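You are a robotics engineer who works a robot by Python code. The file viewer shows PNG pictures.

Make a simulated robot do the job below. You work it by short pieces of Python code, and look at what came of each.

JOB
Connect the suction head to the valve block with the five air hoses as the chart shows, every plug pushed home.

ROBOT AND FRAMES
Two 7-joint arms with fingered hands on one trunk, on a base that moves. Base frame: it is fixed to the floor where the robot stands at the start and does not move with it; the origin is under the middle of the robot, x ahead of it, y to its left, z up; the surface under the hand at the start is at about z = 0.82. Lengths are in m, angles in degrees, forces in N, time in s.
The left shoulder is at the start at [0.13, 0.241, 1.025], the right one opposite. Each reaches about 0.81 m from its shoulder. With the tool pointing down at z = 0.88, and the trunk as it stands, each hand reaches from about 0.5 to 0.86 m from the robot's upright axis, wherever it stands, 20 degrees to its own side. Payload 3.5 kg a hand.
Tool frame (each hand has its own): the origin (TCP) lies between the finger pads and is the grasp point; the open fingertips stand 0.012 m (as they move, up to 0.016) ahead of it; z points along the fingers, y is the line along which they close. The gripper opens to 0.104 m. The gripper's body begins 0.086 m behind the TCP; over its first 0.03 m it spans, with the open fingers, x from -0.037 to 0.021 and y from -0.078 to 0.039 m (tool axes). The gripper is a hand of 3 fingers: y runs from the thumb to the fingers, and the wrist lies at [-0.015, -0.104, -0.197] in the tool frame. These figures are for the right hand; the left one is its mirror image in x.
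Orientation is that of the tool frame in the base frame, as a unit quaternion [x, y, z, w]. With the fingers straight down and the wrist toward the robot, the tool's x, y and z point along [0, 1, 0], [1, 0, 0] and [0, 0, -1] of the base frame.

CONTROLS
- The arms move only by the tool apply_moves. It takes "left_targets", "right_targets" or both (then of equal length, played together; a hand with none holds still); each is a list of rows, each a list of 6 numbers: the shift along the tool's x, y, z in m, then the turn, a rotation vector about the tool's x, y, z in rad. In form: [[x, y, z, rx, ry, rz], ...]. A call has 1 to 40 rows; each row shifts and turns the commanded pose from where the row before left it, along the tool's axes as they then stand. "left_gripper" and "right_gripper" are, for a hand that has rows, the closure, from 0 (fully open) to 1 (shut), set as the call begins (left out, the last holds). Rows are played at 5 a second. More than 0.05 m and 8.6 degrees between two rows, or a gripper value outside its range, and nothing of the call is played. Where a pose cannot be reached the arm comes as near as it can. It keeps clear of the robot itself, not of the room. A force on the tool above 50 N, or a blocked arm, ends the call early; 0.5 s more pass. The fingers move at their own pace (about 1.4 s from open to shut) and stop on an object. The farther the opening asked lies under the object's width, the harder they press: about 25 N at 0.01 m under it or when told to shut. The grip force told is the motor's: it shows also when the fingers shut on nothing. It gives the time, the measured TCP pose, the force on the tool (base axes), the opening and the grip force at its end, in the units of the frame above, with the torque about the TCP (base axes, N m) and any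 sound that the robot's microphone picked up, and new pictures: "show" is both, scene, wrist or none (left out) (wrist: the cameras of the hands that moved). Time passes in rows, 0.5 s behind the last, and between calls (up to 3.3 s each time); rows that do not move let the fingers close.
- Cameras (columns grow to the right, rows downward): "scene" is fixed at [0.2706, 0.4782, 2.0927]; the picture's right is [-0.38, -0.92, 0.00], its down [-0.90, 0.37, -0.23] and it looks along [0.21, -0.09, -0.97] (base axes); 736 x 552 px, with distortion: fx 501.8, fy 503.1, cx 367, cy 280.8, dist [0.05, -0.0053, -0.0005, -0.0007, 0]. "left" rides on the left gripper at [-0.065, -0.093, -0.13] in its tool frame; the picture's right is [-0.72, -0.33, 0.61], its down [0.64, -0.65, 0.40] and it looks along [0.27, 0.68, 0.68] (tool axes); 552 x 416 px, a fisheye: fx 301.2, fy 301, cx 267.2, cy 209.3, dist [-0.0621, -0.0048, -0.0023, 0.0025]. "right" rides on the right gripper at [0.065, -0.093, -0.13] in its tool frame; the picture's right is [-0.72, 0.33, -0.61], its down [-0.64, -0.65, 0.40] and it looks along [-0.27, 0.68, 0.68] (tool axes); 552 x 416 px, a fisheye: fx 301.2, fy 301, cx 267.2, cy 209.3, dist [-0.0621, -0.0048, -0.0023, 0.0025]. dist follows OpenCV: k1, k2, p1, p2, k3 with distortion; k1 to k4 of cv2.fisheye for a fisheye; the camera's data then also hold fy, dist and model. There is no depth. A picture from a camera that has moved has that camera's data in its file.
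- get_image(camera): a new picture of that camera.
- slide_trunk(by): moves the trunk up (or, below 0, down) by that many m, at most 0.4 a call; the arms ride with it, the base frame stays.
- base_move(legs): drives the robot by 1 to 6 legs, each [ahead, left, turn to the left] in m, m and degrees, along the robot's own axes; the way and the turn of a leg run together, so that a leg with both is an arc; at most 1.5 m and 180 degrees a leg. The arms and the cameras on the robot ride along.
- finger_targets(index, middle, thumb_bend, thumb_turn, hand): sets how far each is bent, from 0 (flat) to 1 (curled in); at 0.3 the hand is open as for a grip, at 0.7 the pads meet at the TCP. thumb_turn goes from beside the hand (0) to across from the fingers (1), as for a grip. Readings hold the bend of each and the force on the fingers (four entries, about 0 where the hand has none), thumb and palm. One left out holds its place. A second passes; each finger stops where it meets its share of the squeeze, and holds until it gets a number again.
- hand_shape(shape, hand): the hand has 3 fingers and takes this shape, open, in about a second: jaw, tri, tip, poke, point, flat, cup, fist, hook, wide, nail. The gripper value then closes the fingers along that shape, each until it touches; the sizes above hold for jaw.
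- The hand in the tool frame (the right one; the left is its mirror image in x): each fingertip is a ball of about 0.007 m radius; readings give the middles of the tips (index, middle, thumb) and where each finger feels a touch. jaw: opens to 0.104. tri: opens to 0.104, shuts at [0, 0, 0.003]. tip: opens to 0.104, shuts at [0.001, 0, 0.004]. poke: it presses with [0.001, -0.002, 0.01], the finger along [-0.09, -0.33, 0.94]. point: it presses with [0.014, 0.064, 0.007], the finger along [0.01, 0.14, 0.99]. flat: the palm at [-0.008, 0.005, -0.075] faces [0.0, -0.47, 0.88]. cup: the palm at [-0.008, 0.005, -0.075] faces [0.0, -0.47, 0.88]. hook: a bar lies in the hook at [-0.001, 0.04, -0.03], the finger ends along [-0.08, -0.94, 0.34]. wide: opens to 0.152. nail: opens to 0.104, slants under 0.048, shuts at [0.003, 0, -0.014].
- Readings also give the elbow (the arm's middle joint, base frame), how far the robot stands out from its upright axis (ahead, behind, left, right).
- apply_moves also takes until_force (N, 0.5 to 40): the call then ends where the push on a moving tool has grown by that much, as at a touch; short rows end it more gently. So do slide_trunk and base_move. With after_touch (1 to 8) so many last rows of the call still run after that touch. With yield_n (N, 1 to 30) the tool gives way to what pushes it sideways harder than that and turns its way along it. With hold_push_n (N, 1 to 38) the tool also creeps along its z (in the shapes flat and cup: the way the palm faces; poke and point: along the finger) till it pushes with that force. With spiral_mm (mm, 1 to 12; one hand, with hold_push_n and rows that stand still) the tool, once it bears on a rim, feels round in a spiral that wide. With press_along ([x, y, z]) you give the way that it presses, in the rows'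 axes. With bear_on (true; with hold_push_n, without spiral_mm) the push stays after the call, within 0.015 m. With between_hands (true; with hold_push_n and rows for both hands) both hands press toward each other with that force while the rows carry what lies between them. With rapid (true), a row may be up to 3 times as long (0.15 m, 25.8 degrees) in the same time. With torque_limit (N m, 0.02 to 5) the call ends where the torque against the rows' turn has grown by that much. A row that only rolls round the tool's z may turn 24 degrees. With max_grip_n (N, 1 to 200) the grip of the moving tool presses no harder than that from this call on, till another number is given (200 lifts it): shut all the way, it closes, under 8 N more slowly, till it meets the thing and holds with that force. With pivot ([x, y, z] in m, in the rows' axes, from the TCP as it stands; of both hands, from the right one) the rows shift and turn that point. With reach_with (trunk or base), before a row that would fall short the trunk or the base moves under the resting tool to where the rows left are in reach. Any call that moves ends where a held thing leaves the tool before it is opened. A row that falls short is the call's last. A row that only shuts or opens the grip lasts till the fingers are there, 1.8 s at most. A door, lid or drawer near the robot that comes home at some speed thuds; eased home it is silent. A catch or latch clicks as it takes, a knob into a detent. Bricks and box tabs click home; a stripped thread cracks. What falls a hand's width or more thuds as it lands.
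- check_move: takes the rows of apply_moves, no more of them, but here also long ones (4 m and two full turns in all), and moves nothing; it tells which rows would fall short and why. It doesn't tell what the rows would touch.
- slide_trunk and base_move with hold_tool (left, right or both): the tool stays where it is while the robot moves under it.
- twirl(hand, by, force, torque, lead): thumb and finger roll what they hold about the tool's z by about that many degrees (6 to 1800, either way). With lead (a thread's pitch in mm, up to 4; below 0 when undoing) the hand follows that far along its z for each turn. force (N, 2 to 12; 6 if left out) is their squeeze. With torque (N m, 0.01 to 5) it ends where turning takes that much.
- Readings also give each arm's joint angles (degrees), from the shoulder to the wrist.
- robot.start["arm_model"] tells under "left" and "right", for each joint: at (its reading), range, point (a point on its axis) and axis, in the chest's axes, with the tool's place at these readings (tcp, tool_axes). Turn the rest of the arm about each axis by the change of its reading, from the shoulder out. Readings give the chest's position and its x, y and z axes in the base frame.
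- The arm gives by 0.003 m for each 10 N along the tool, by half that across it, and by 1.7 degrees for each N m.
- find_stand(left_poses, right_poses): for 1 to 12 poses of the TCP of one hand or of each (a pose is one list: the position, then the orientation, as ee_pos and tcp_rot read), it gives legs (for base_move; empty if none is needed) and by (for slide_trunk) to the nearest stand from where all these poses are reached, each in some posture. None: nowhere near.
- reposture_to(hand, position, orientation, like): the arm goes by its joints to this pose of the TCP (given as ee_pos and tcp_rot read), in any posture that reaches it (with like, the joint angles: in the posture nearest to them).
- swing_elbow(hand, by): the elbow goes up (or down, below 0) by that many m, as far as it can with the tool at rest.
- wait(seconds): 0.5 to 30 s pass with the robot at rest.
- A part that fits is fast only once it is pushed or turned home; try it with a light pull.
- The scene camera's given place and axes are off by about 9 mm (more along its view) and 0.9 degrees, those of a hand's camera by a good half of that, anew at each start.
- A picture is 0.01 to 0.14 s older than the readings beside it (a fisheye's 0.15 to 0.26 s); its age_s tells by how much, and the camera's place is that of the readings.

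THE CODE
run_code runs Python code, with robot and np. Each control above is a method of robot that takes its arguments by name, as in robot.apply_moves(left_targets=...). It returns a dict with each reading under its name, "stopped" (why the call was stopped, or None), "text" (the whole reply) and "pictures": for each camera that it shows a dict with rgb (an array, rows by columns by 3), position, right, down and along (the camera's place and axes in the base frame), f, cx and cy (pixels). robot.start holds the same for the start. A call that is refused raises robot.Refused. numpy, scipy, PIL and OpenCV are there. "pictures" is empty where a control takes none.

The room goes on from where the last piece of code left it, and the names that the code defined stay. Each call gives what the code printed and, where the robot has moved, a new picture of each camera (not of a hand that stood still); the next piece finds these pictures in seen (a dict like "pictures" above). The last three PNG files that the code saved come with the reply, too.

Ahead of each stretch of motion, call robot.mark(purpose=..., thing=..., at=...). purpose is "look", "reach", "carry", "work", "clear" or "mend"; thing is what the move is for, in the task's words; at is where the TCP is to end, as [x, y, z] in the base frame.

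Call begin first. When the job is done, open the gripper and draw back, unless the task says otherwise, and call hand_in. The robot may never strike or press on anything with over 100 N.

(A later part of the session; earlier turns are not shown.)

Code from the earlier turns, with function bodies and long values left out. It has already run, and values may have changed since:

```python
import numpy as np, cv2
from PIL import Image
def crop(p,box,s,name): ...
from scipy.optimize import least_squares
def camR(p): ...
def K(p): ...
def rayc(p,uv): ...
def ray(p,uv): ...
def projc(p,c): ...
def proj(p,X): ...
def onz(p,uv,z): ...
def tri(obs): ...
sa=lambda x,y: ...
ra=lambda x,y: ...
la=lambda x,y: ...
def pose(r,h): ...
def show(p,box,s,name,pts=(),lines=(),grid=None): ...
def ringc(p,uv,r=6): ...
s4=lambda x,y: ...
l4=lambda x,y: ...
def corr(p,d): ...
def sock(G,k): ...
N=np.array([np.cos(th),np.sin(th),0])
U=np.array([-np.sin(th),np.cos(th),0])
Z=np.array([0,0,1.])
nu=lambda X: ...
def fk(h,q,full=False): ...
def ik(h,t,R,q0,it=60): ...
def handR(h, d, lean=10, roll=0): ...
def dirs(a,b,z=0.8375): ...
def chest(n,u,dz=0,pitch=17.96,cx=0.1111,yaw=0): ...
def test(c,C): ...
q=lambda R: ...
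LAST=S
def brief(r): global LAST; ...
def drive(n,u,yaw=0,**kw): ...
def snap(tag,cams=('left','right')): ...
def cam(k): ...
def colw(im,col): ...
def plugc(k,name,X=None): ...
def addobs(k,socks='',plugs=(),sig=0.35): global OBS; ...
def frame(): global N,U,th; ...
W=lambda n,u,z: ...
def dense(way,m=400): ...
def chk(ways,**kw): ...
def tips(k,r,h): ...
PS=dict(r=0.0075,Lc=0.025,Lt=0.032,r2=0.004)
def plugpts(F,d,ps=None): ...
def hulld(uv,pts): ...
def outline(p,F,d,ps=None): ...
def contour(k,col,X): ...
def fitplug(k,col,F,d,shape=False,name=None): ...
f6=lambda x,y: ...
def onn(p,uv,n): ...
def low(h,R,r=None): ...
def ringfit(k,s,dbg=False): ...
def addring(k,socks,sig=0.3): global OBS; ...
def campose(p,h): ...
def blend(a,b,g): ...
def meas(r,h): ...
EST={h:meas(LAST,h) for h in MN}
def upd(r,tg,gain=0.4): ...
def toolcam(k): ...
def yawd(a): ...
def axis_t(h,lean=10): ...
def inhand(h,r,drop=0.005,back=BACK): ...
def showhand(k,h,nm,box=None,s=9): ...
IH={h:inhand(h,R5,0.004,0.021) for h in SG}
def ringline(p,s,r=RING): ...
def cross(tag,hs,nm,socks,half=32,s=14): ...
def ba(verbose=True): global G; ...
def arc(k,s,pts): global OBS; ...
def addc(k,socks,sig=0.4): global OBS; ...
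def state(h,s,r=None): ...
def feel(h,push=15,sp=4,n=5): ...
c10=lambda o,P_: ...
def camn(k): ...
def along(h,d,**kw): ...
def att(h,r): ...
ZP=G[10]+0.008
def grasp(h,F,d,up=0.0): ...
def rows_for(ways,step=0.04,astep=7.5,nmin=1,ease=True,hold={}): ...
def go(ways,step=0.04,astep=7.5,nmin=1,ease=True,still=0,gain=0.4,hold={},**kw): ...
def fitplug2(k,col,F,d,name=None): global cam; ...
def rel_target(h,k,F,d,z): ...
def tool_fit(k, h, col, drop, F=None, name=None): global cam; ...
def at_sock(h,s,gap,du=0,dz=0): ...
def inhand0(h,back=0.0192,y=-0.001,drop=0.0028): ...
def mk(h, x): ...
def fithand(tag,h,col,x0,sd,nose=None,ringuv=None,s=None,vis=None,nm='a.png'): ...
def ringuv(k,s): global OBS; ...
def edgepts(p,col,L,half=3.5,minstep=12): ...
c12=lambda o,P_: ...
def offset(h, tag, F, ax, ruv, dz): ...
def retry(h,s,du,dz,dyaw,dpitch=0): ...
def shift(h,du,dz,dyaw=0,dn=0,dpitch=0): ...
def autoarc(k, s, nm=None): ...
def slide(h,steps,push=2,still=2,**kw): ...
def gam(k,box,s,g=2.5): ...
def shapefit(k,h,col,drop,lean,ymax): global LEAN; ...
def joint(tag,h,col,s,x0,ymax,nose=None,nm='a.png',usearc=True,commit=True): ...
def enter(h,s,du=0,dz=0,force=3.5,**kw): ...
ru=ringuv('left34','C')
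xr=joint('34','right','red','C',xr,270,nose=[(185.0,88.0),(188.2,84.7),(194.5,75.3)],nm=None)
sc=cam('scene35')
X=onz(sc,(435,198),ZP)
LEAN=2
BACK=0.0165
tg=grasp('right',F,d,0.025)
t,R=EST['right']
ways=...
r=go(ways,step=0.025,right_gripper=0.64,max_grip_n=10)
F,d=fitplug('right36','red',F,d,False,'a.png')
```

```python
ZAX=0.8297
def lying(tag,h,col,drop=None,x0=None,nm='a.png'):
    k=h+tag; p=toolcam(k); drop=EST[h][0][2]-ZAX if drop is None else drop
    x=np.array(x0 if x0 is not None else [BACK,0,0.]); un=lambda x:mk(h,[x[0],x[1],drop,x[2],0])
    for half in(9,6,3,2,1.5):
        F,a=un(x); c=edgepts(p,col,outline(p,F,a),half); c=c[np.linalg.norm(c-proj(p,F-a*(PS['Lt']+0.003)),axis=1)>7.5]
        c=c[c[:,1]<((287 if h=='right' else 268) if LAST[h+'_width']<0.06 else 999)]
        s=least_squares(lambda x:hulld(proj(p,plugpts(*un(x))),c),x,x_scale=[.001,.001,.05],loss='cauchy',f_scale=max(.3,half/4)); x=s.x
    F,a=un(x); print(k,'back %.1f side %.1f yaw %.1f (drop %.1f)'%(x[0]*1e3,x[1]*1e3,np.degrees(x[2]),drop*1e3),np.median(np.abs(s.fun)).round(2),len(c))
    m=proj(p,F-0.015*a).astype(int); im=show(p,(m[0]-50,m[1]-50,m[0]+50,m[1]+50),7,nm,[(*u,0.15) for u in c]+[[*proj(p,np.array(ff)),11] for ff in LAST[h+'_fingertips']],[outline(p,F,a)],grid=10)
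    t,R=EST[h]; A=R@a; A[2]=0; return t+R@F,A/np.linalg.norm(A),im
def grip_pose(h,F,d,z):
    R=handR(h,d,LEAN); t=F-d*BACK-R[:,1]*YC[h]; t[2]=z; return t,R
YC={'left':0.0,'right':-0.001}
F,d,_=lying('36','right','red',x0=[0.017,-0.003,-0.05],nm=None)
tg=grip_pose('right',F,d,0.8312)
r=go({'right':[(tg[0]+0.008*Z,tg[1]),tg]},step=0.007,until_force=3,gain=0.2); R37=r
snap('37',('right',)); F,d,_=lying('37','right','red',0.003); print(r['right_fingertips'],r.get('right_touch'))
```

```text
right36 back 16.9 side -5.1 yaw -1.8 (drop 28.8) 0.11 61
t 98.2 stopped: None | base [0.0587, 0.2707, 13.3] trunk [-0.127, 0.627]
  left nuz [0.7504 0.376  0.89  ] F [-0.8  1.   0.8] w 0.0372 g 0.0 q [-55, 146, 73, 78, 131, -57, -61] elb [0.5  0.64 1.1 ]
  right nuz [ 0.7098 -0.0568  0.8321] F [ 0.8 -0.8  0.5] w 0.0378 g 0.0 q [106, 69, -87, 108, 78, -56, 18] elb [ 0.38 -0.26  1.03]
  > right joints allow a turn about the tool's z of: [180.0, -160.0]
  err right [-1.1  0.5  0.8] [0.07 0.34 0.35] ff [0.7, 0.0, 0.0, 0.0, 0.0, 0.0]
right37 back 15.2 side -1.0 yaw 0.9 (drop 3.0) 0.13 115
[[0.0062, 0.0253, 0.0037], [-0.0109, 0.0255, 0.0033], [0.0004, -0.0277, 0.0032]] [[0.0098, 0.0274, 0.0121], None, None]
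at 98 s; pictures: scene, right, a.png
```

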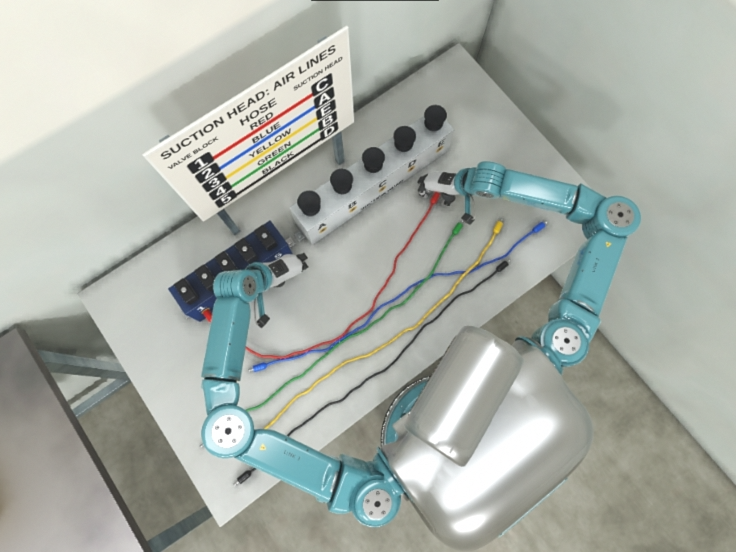

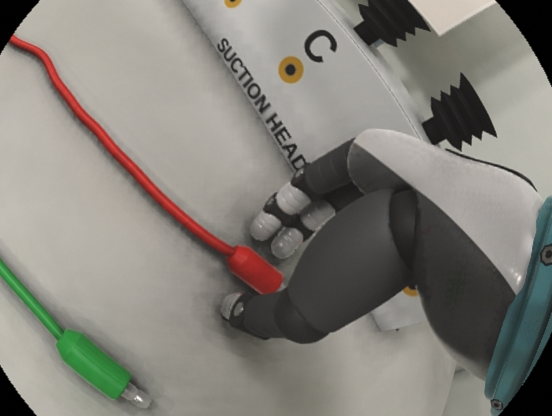

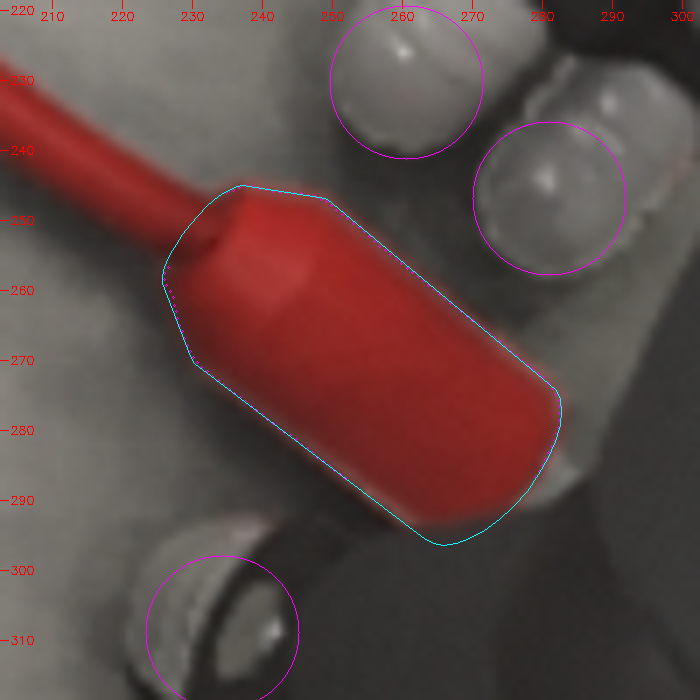

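```python
t,R=EST['right']
r=go({'right':[(t-d*0.0012-0.0012*Z,R)]},nmin=1,still=4,right_gripper=1,max_grip_n=10,gain=0.2); R38=r
print(r['right_fingertips'],r['right_touch'])
snap('38',('right',))
F,ax,b=fithand('38','right','red',[0.0165,-0.001,0.003,0,0],[.003,.001,.0005,.12,.005],vis=lambda c:c[:,1]<274,nm='a.png')
```

```text
t 99.6 stopped: None | base [0.0587, 0.2707, 13.3] trunk [-0.127, 0.627]
  left nuz [0.7496 0.3753 0.888 ] F [ 0.  -0.7  0.3] w 0.0372 g 0.2 q [-55, 146, 73, 78, 131, -57, -61] elb [0.5  0.64 1.1 ]
  right nuz [ 0.7111 -0.0555  0.8343] F [1.2 0.  3.9] w 0.0107 g 9.5 q [106, 69, -87, 108, 77, -56, 18] elb [ 0.38 -0.26  1.03]
  > right joints allow a turn about the tool's z of: [170.0, -160.0]
  err right [0.2 0.  3.9] [ 0.26 -0.05  0.06] ff [5.3, 0.2, 0.0, 0.1, 1.7, 0.0]
[[0.0058, 0.0112, 0.0049], [-0.0113, 0.012, 0.0039], [-0.0008, -0.0172, 0.0038]] [[0.0089, 0.0102, 0.0103], [-0.0115, 0.0052, 0.0051], [0.0, -0.0112, 0.0041]]
right38 back 17.3 y -2.1 drop 3.2 yaw -1.0 pitch -0.0 n 66 res 0.13 [ 0.3 -1.1  0.4 -0.1 -0. ] tip [-31.1  -2.6   4.3]
at 100 s; pictures: scene, right, a.png
```

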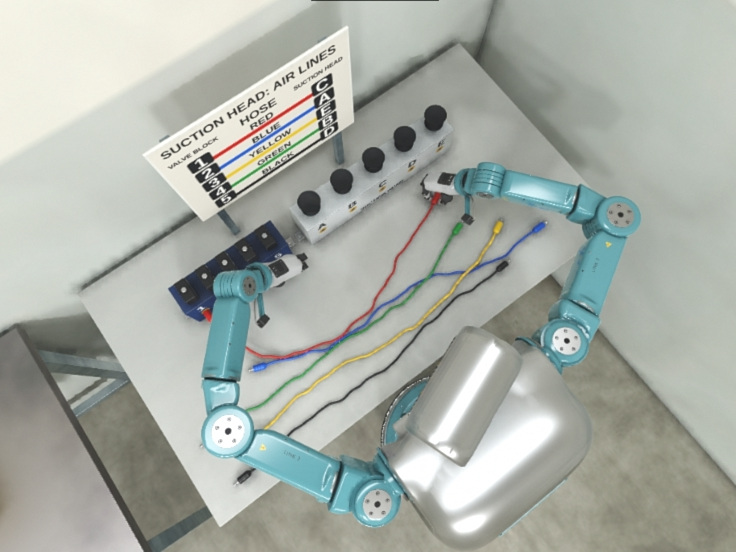

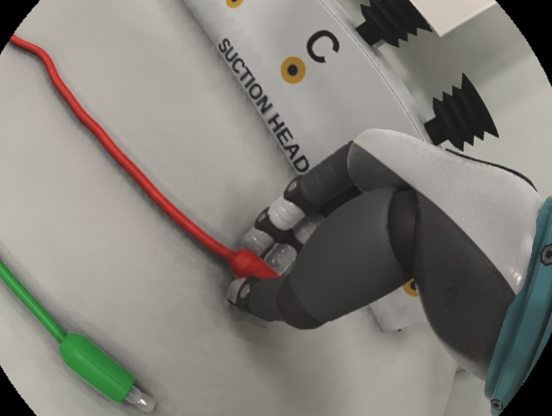

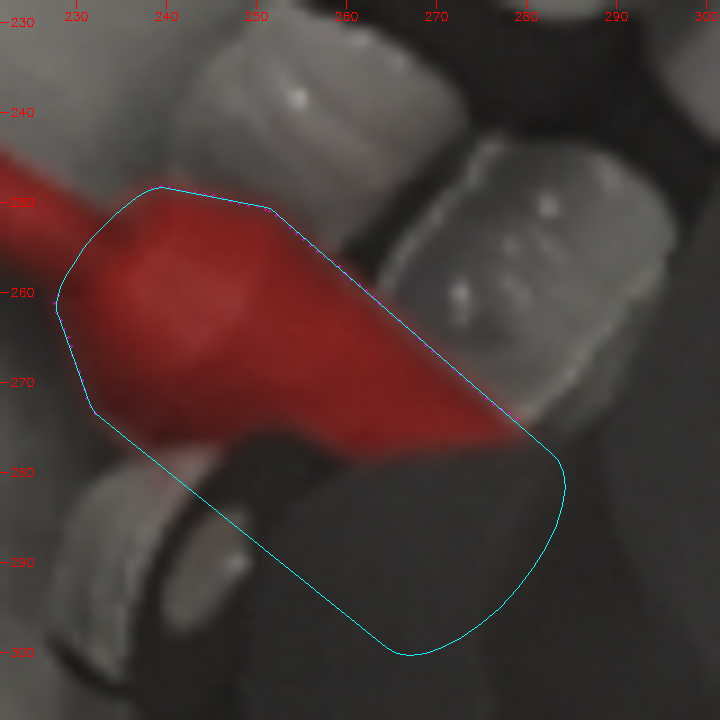

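```python
EST['right']=(EST['right'][0]-0.0006*Z,EST['right'][1])
IH['right']=mk('right',[0.0172,-0.0018,0.0035,0,0])
t,R=EST['right']
ways={'right':[(t+W(-0.001,0.002,0.022),R),(W(0.735,0.02,0.885),handR('right',yawd(-14),LEAN)),at_sock('right','C',0.020)]}
robot.mark(purpose='carry',thing='red plug to suction head port C',at=ways['right'][-1][0].tolist())
r=go(ways,step=0.02,hold={'right':2}); R39=r
snap('39'); print(r['right_fingertips'],r['right_touch'])
xr=joint('39','right','red','C',[0.0172,-0.0018,0.0035,0,0],271,commit=False)
def sideview(tag,h,s,nm='b.png',half=20):
    o='left' if h=='right' else 'right'; ru=ringuv(o+tag,s); m=(ru+[8*(1 if h=='right' else -1),-11]).astype(int); print('ring',ru)
    show(cam(o+tag),(m[0]-half,m[1]-half,m[0]+half,m[1]+half),24,nm,[ru],grid=2)
sideview('39','right','C')
```

```text
t 103.0 stopped: None | base [0.0587, 0.2707, 13.3] trunk [-0.127, 0.627]
  left nuz [0.7499 0.3752 0.8879] F [0.5 0.6 0.4] w 0.0372 g 0.0 q [-55, 146, 73, 78, 131, -57, -61] elb [0.5  0.64 1.1 ]
  right nuz [0.7654 0.052  0.8736] F [ 0.7  0.2 -0.1] w 0.0116 g 9.8 q [108, 36, -79, 61, 117, -82, -66] elb [ 0.51 -0.14  1.03]
  > right joints allow a turn about the tool's z of: [220.0, -30.0]
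  err right [ 0.4  0.2 -0.1] [0.04 0.08 0.2 ] ff [5.9, 3.5, 0.1, 0.1, 9.5, 0.0]
[[0.0056, 0.011, 0.0035], [-0.0118, 0.0122, 0.0041], [0.0005, -0.0158, 0.0022]] [[0.0056, 0.0063, 0.0018], [-0.012, 0.0057, 0.0035], [-0.0001, -0.0098, 0.0044]]
no arc
right39 back 17.9 y -1.4 drop 3.4 yaw -0.3 pitch 0.2 dt [0. 0. 0.] n 57 res 0.12
   nose-hole [-4.1  0.4 -0.1] world yaw -0.2, nose up -0.3
left39 C [-0.6  0.2]
ring [180.8102 115.6099]
at 103 s; pictures: scene, right, a.png, b.png
```

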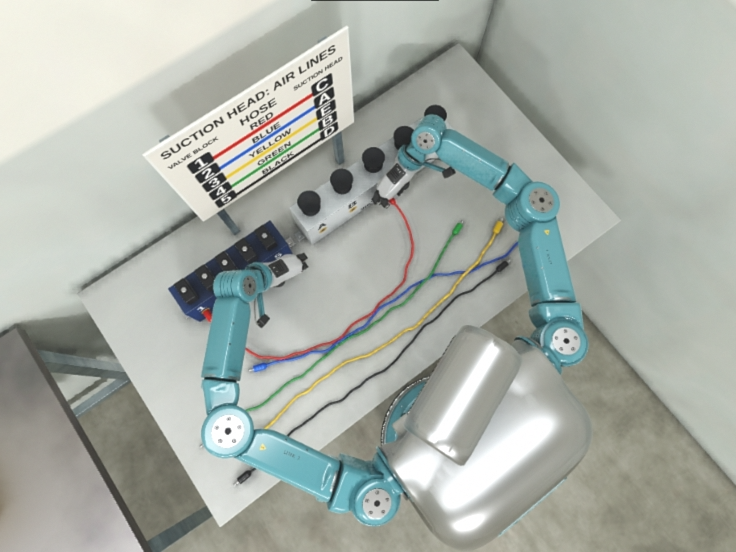

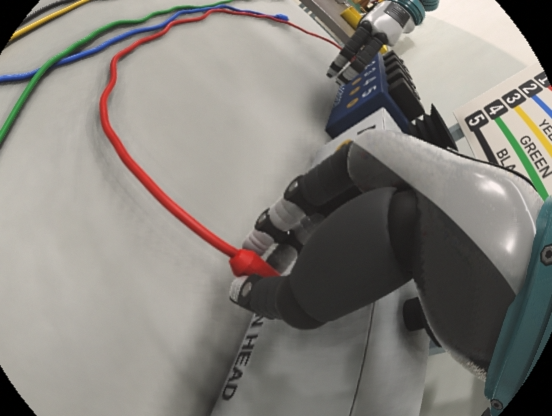

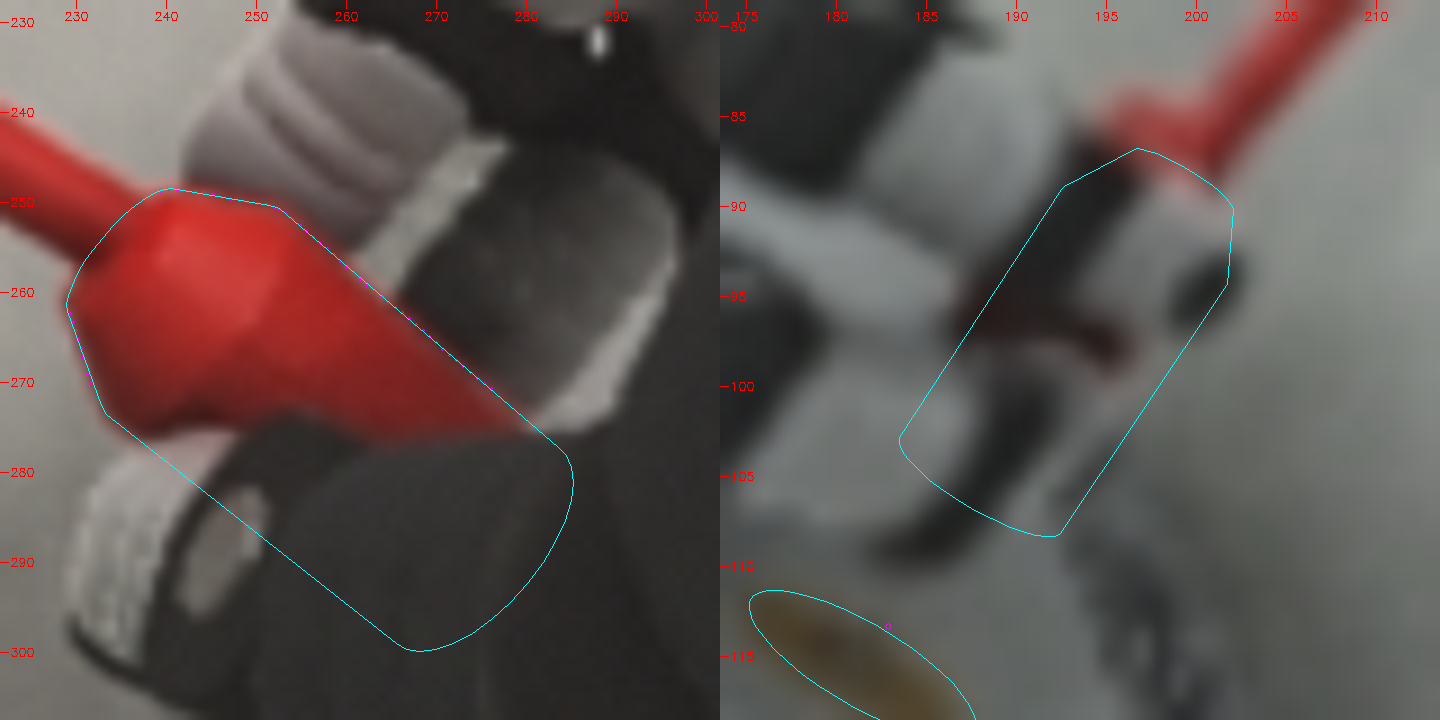

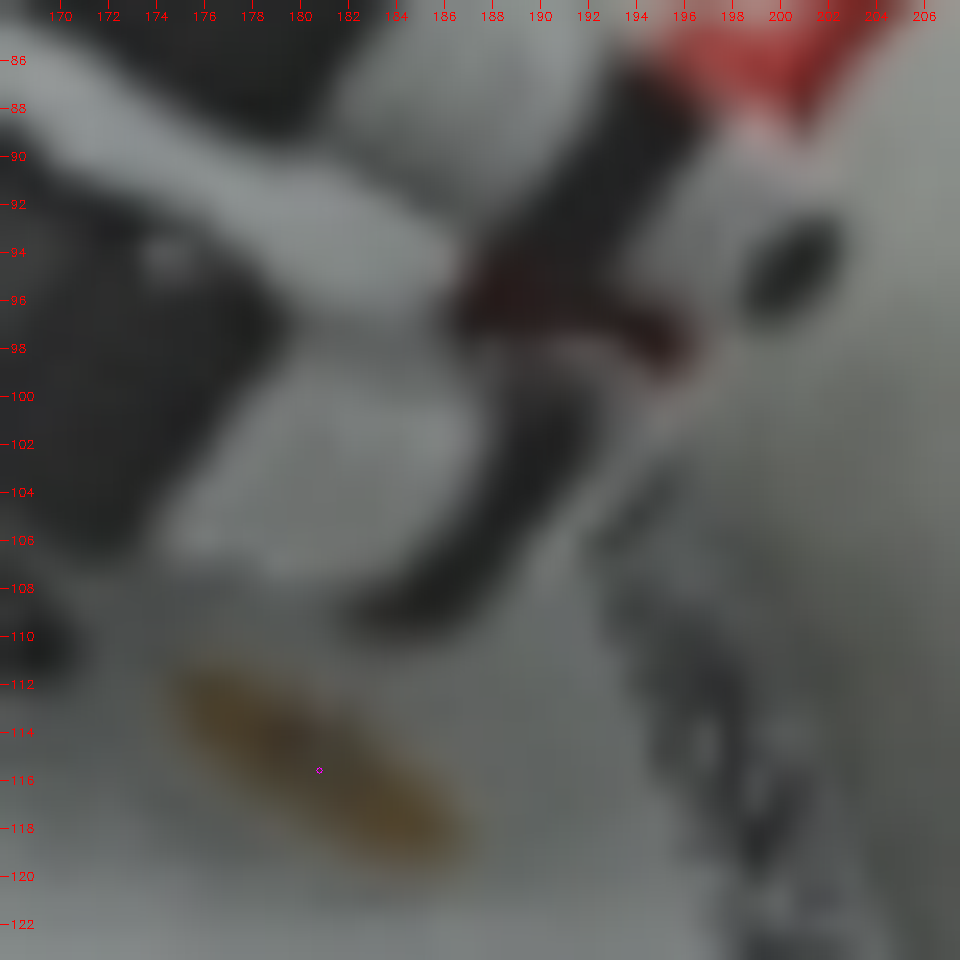

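```python
xr=joint('39','right','red','C',[0.0172,-0.0018,0.0033,0,0],271,nose=[(191.6,97.2),(198.6,86.8)],nm=None)
r=go({'right':[at_sock('right','C',0.0165)]},nmin=2,gain=0.2); R40=r
snap('40')
xr=joint('40','right','red','C',xr,271,commit=False)
Image.fromarray(np.hstack([gam('left39',(168,92,200,124),22,1.9),gam('left40',(168,92,200,124),22,1.9)])).save('b.png')
sideview('40','right','C','c.png')
```

```text
left39 C [-0.6  0.2]
no arc
right39 back 17.7 y -1.7 drop 2.9 yaw -0.4 pitch 0.2 dt [ 0.  -0.1  0.5] n 57 res 0.12
   nose-hole [-4.3 -0.1  1. ] world yaw -0.3, nose up -0.2
t 103.7 stopped: None | base [0.0587, 0.2707, 13.3] trunk [-0.127, 0.627]
  left nuz [0.7498 0.3751 0.8879] F [-0.   0.8  0.4] w 0.0372 g 0.1 q [-55, 146, 73, 78, 131, -57, -61] elb [0.5  0.64 1.1 ]
  right nuz [0.7678 0.0516 0.8733] F [-0.4 -0.6 -0.8] w 0.0116 g 10.1 q [107, 36, -79, 60, 117, -82, -66] elb [ 0.51 -0.14  1.03]
  > right joints allow a turn about the tool's z of: [210.0, -30.0]
  err right [-0.3 -0.7 -0.1] [-0.04  0.26 -0.34] ff [6.0, 3.5, 0.0, 0.1, 9.4, 0.0]
no arc
right40 back 17.8 y -1.7 drop 2.9 yaw -0.4 pitch 0.3 dt [0. 0. 0.] n 57 res 0.12
   nose-hole [-1.5 -0.2 -0.2] world yaw -0.1, nose up -0.2
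left40 C [-0.4  0.4]
ring [181.0315 115.8836]
at 104 s; pictures: scene, a.png, b.png, c.png
```

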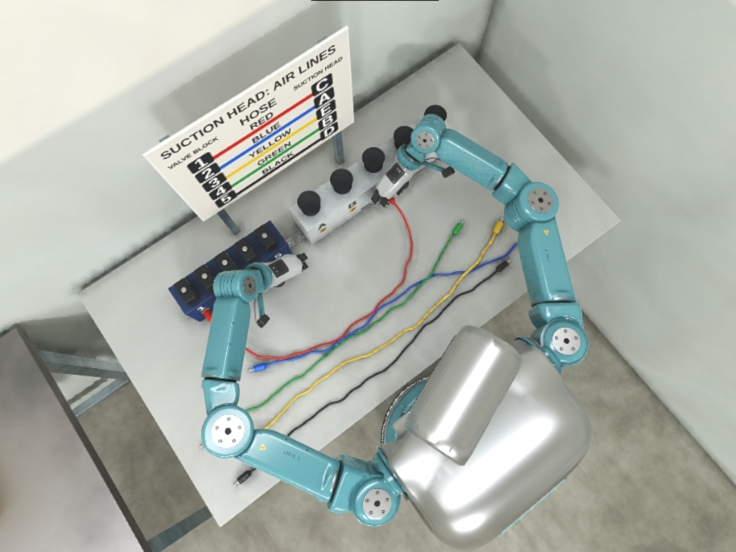

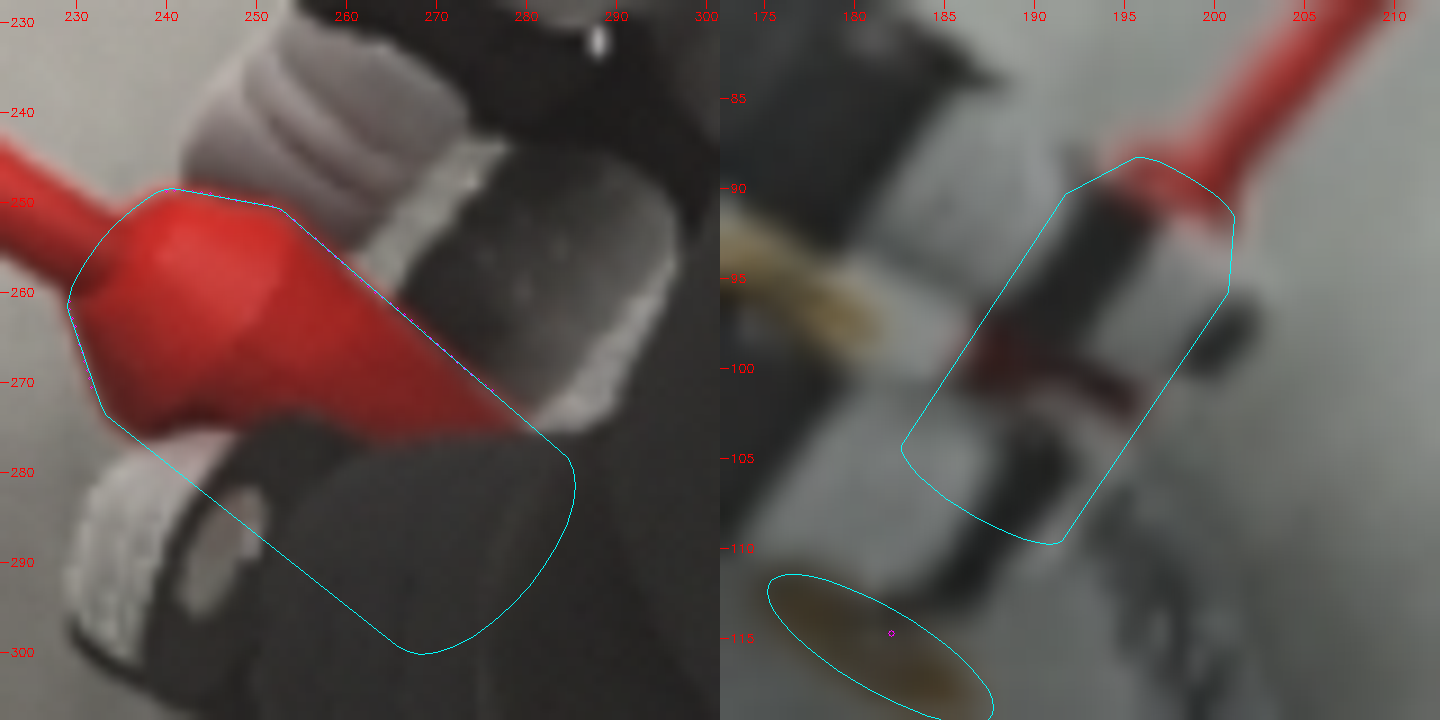

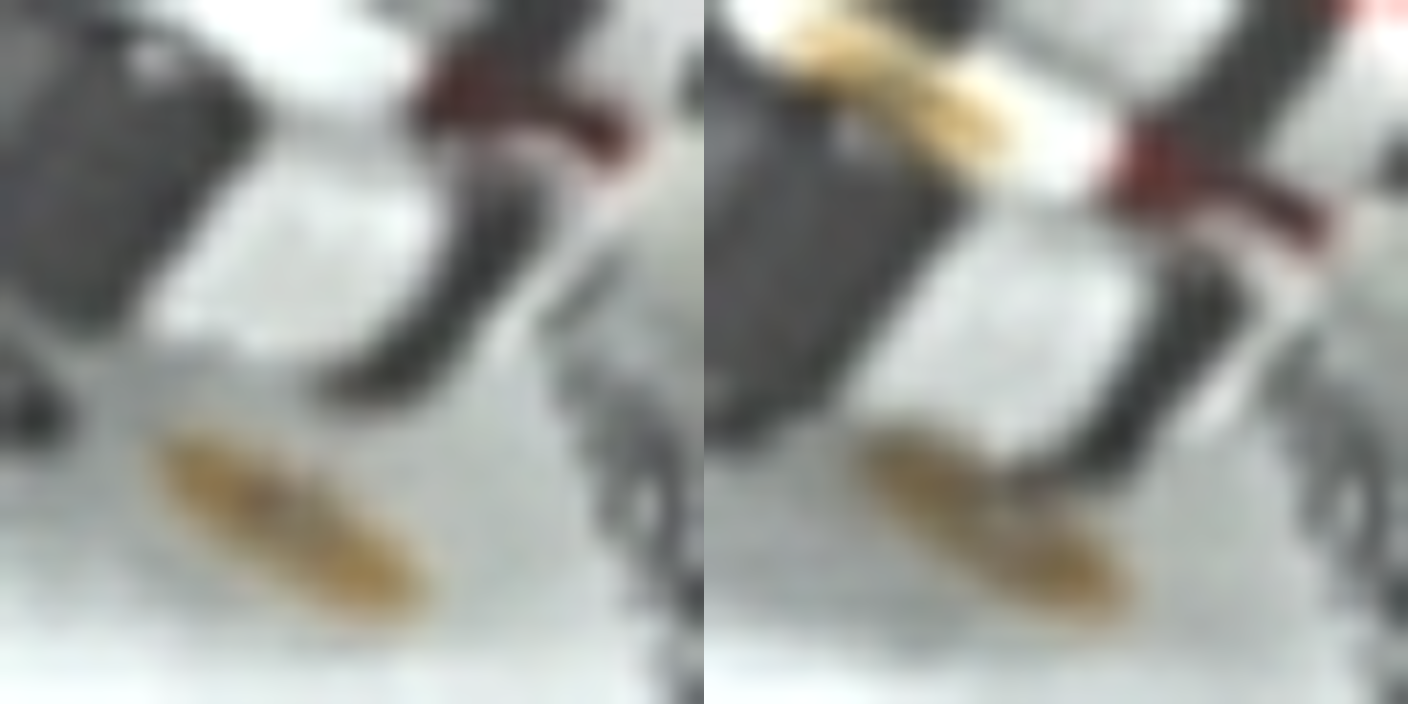

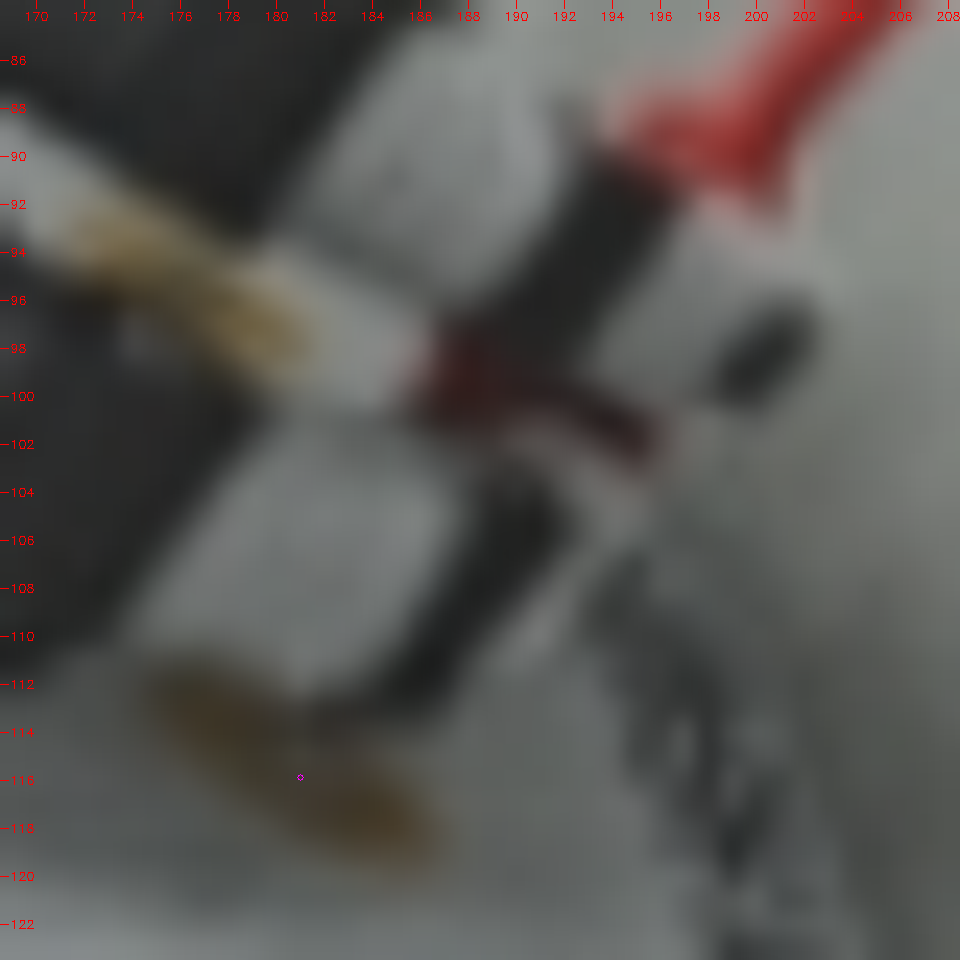

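```python
robot.mark(purpose='work',thing='red plug into port C',at=at_sock('right','C',0.006)[0].tolist())
r=along('right',0.011,step=0.0015,until_force=3); state('right','C'); R41=r
snap('41')
xr=joint('41','right','red','C',xr,271,commit=False)
Image.fromarray(np.hstack([gam('left41',(168,92,200,124),22,1.9),gam('right41',(255,280,319,344),11,2)])).save('b.png')
```

```text
t 105.6 stopped: stopped in row 7 (right hand): the force on the tool changed by as much as was asked; the commanded pose now lies on the row's line, as far along as the tool got | base [0.0587, 0.2707, 13.3] trunk [-0.125, 0.629]
  left nuz [0.7498 0.3752 0.888 ] F [-0.4 -0.6  0.1] w 0.0372 g 0.2 q [-55, 146, 73, 78, 131, -57, -61] elb [0.5  0.64 1.1 ]
  right nuz [0.7726 0.0511 0.8736] F [ 0.1  0.6 -0.9] w 0.0116 g 10.2 q [108, 34, -78, 57, 117, -83, -68] elb [ 0.52 -0.13  1.03]
  > right joints allow a turn about the tool's z of: [210.0, -20.0]
  > stopped in row 7 (right hand): the force on the tool changed by as much as was asked; the commanded pose now lies on the row's line, as far along as the tool got
  est right [0.7731 0.0519 0.8731]
   right front - socket (mm) [-11.4   0.1   0.5] F [ 0.1  0.6 -0.9] M [ 0.03 -0.02  0.01] tips [[0.0056, 0.011, 0.0035], [-0.0118, 0.0122, 0.0041], [0.0005, -0.0146, 0.0026]] [5.9, 4.1, 0.0, 0.0, 9.5, 0.0]
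no arc
right41 back 17.5 y -1.5 drop 2.8 yaw 2.1 pitch 0.3 dt [0. 0. 0.] n 58 res 0.12
   nose-hole [3.3 1.6 0.4] world yaw 2.2, nose up -0.4
at 106 s; pictures: scene, right, a.png, b.png
```

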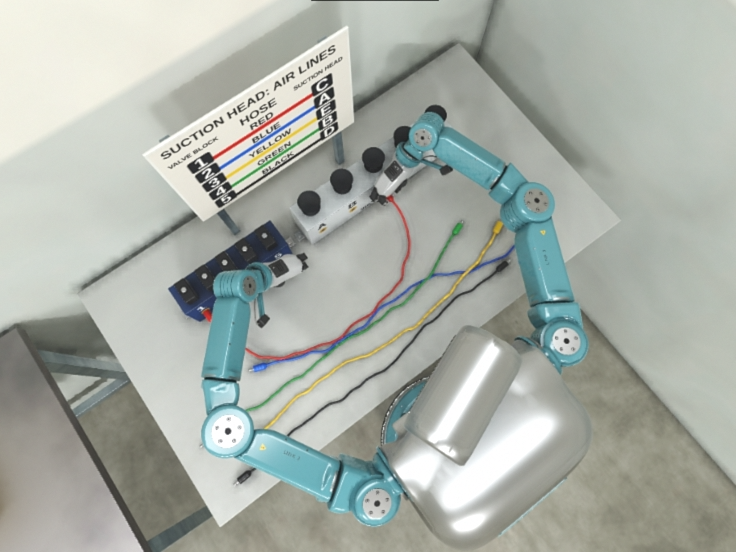

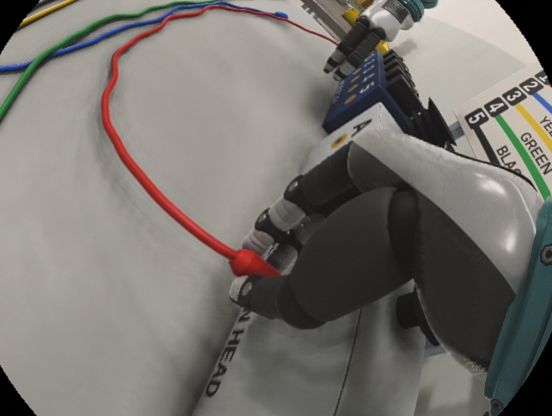

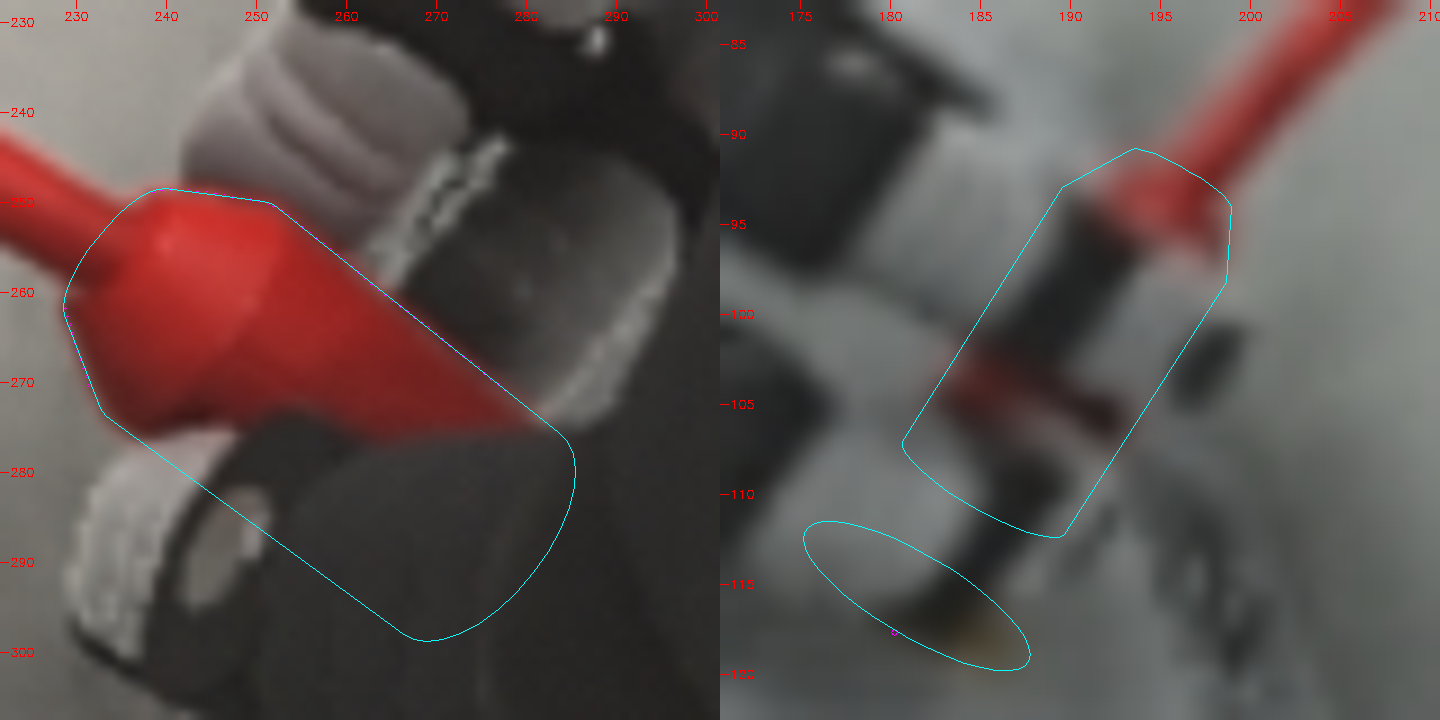

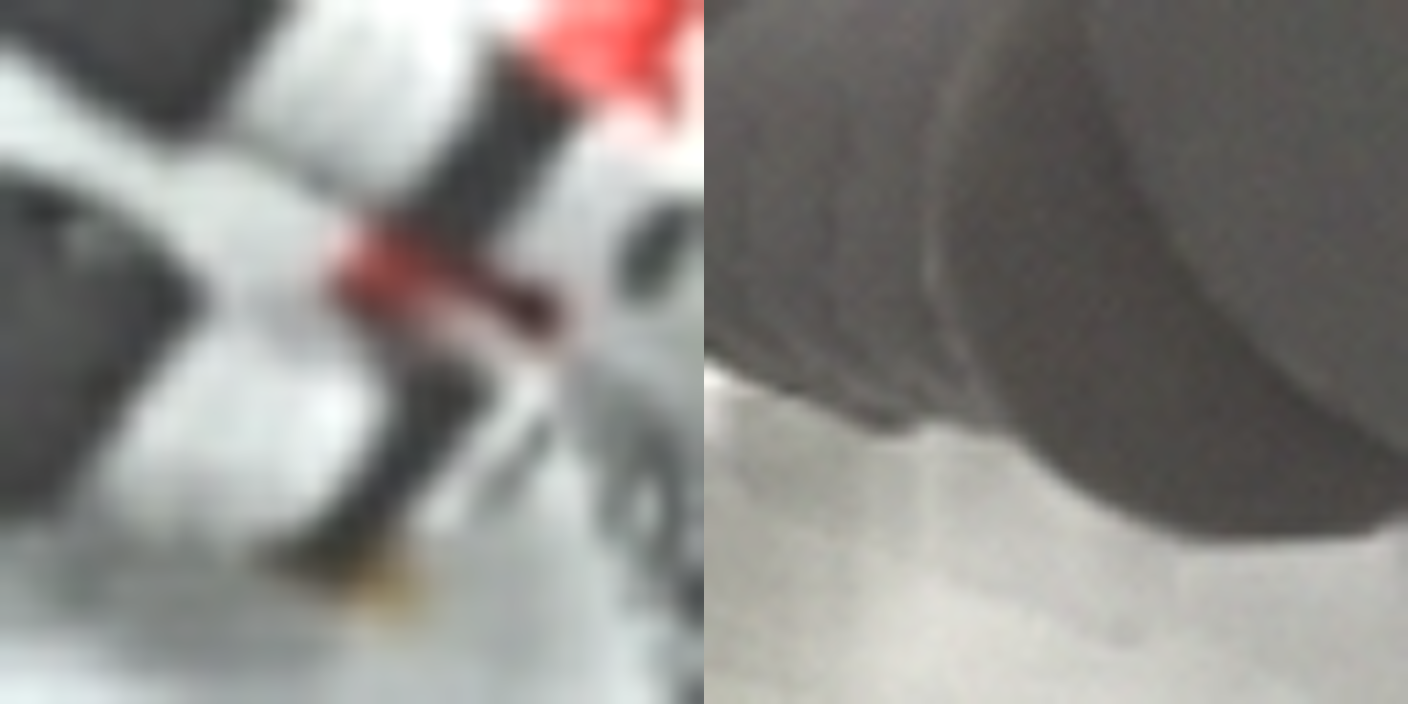

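```python
import inspect
print(xr, IH, PS, LEAN, BACK)
state('right','C')
```

```text
[ 0.0175 -0.0015  0.0028  0.037   0.006 ] {'left': (array([ 0.0208, -0.0006,  0.009 ]), array([ 0.984 , -0.04  ,  0.1735])), 'right': (array([-0.0176, -0.0019,  0.0035]), array([-0.9993, -0.0068,  0.0376]))} {'r': 0.00825, 'Lc': 0.0254, 'Lt': 0.0312, 'r2': 0.005} 2 0.0165
   right front - socket (mm) [-11.4   0.1   0.5] F [ 0.1  0.6 -0.9] M [ 0.03 -0.02  0.01] tips [[0.0056, 0.011, 0.0035], [-0.0118, 0.0122, 0.0041], [0.0005, -0.0146, 0.0026]] [5.9, 4.1, 0.0, 0.0, 9.5, 0.0]
at 106 s; pictures: none, as the robot has not moved
```

```python
robot.mark(purpose='work',thing='red plug into suction head port C',at=(EST['right'][0]+0.01*N).tolist())
t,R=EST['right']
r=go({'right':[(t+0.0011*U+0.0005*N,R),(t+0.0011*U+0.006*N,R)]},step=0.0015,ease=False,until_force=5)
state('right','C')
snap('42')
x=joint('42','right','red','C',xr,272,usearc=False,commit=False)
```

```text
t 107.2 stopped: stopped in row 5 (right hand): the force on the tool changed by as much as was asked; the commanded pose now lies on the row's line, as far along as the tool got | base [0.0587, 0.2708, 13.3] trunk [-0.125, 0.629]
  left nuz [0.7497 0.3751 0.8881] F [ 0.1 -0.5  0.1] w 0.0372 g 0.1 q [-55, 146, 73, 78, 131, -57, -61] elb [0.5  0.64 1.1 ]
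  right nuz [0.7746 0.0545 0.8724] F [-1.3 -0.6  0.8] w 0.0106 g 10.2 q [108, 33, -78, 56, 117, -83, -68] elb [ 0.52 -0.13  1.03]
  > right joints allow a turn about the tool's z of: [210.0, -20.0]
  > stopped in row 5 (right hand): the force on the tool changed by as much as was asked; the commanded pose now lies on the row's line, as far along as the tool got
  est right [0.7753 0.0542 0.8719]
   right front - socket (mm) [-9.2  2.4 -0.7] F [-1.3 -0.6  0.8] M [0.01 0.05 0.02] tips [[0.0064, 0.0123, 0.0039], [-0.0111, 0.0108, 0.0043], [0.0003, -0.0145, 0.0036]] [5.1, 4.5, 0.1, 0.0, 9.7, 0.0]
right42 back 16.5 y -1.6 drop 2.9 yaw -0.1 pitch 0.8 dt [0. 0. 0.] n 63 res 0.19
   nose-hole [ 4.6  2.7 -1.2] world yaw 0.1, nose up -1.0
at 107 s; pictures: scene, a.png
```

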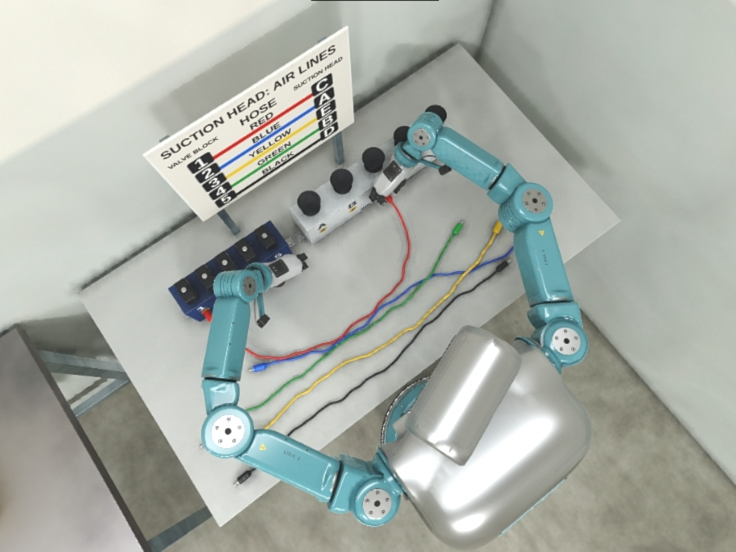

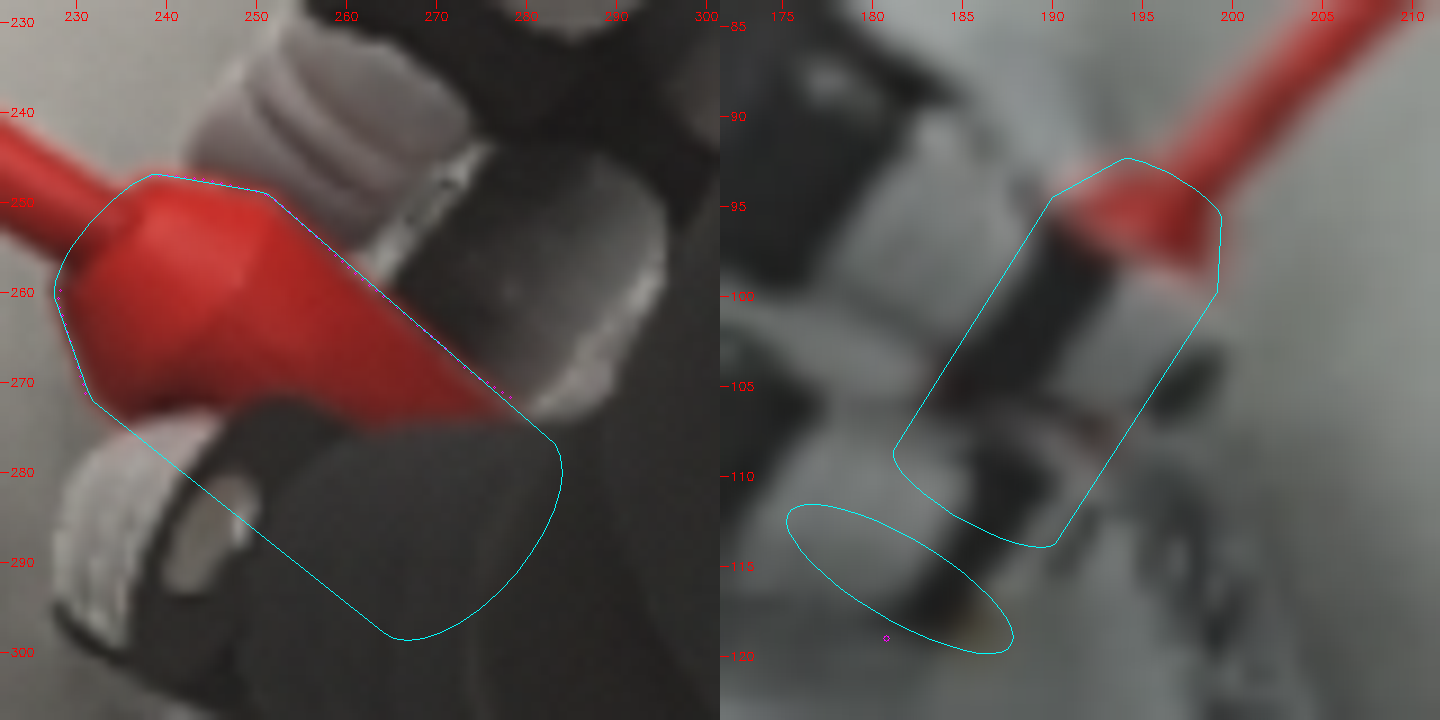

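```python
robot.mark(purpose='work',thing='push red plug home in port C',at=(EST['right'][0]+0.009*N).tolist())
t,R=EST['right']
r=go({'right':[(t+0.012*N,R)]},step=0.0015,ease=False,until_force=14,right_gripper=1,max_grip_n=200,hold={'right':3})
state('right','C')
snap('43')
x=joint('43','right','red','C',x,272,usearc=False,commit=False)
```

```text
t 109.9 stopped: stopped in row 11 (right hand): the force on the tool changed by as much as was asked; the commanded pose now lies on the row's line, as far along as the tool got | base [0.0588, 0.2708, 13.3] trunk [-0.125, 0.629]
  left nuz [0.7495 0.3751 0.8883] F [-0.3 -0.1  0.4] w 0.0372 g 0.1 q [-55, 146, 73, 78, 131, -57, -61] elb [0.5  0.64 1.1 ]
  right nuz [0.7784 0.0542 0.8729] F [-5.8 -1.   1.9] w 0.0089 g 25.1 q [108, 32, -78, 53, 117, -85, -69] elb [ 0.52 -0.12  1.03]
  > right joints allow a turn about the tool's z of: [210.0, -20.0]
  > stopped in row 11 (right hand): the force on the tool changed by as much as was asked; the commanded pose now lies on the row's line, as far along as the tool got
  est right [0.7783 0.0544 0.8727]
   right front - socket (mm) [-6.3  2.7 -0.1] F [-5.8 -1.   1.9] M [-0.01  0.02  0.01] tips [[0.0022, 0.011, 0.0049], [-0.0107, 0.0098, 0.0045], [0.0003, -0.0145, 0.0036]] [16.6, 9.3, 0.1, 0.0, 26.3, 0.0]
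right43 back 16.7 y -1.7 drop 3.0 yaw -1.1 pitch 1.1 dt [0. 0. 0.] n 61 res 0.25
   nose-hole [ 7.7  2.4 -1. ] world yaw -0.5, nose up -1.8
at 110 s; pictures: scene, a.png
```

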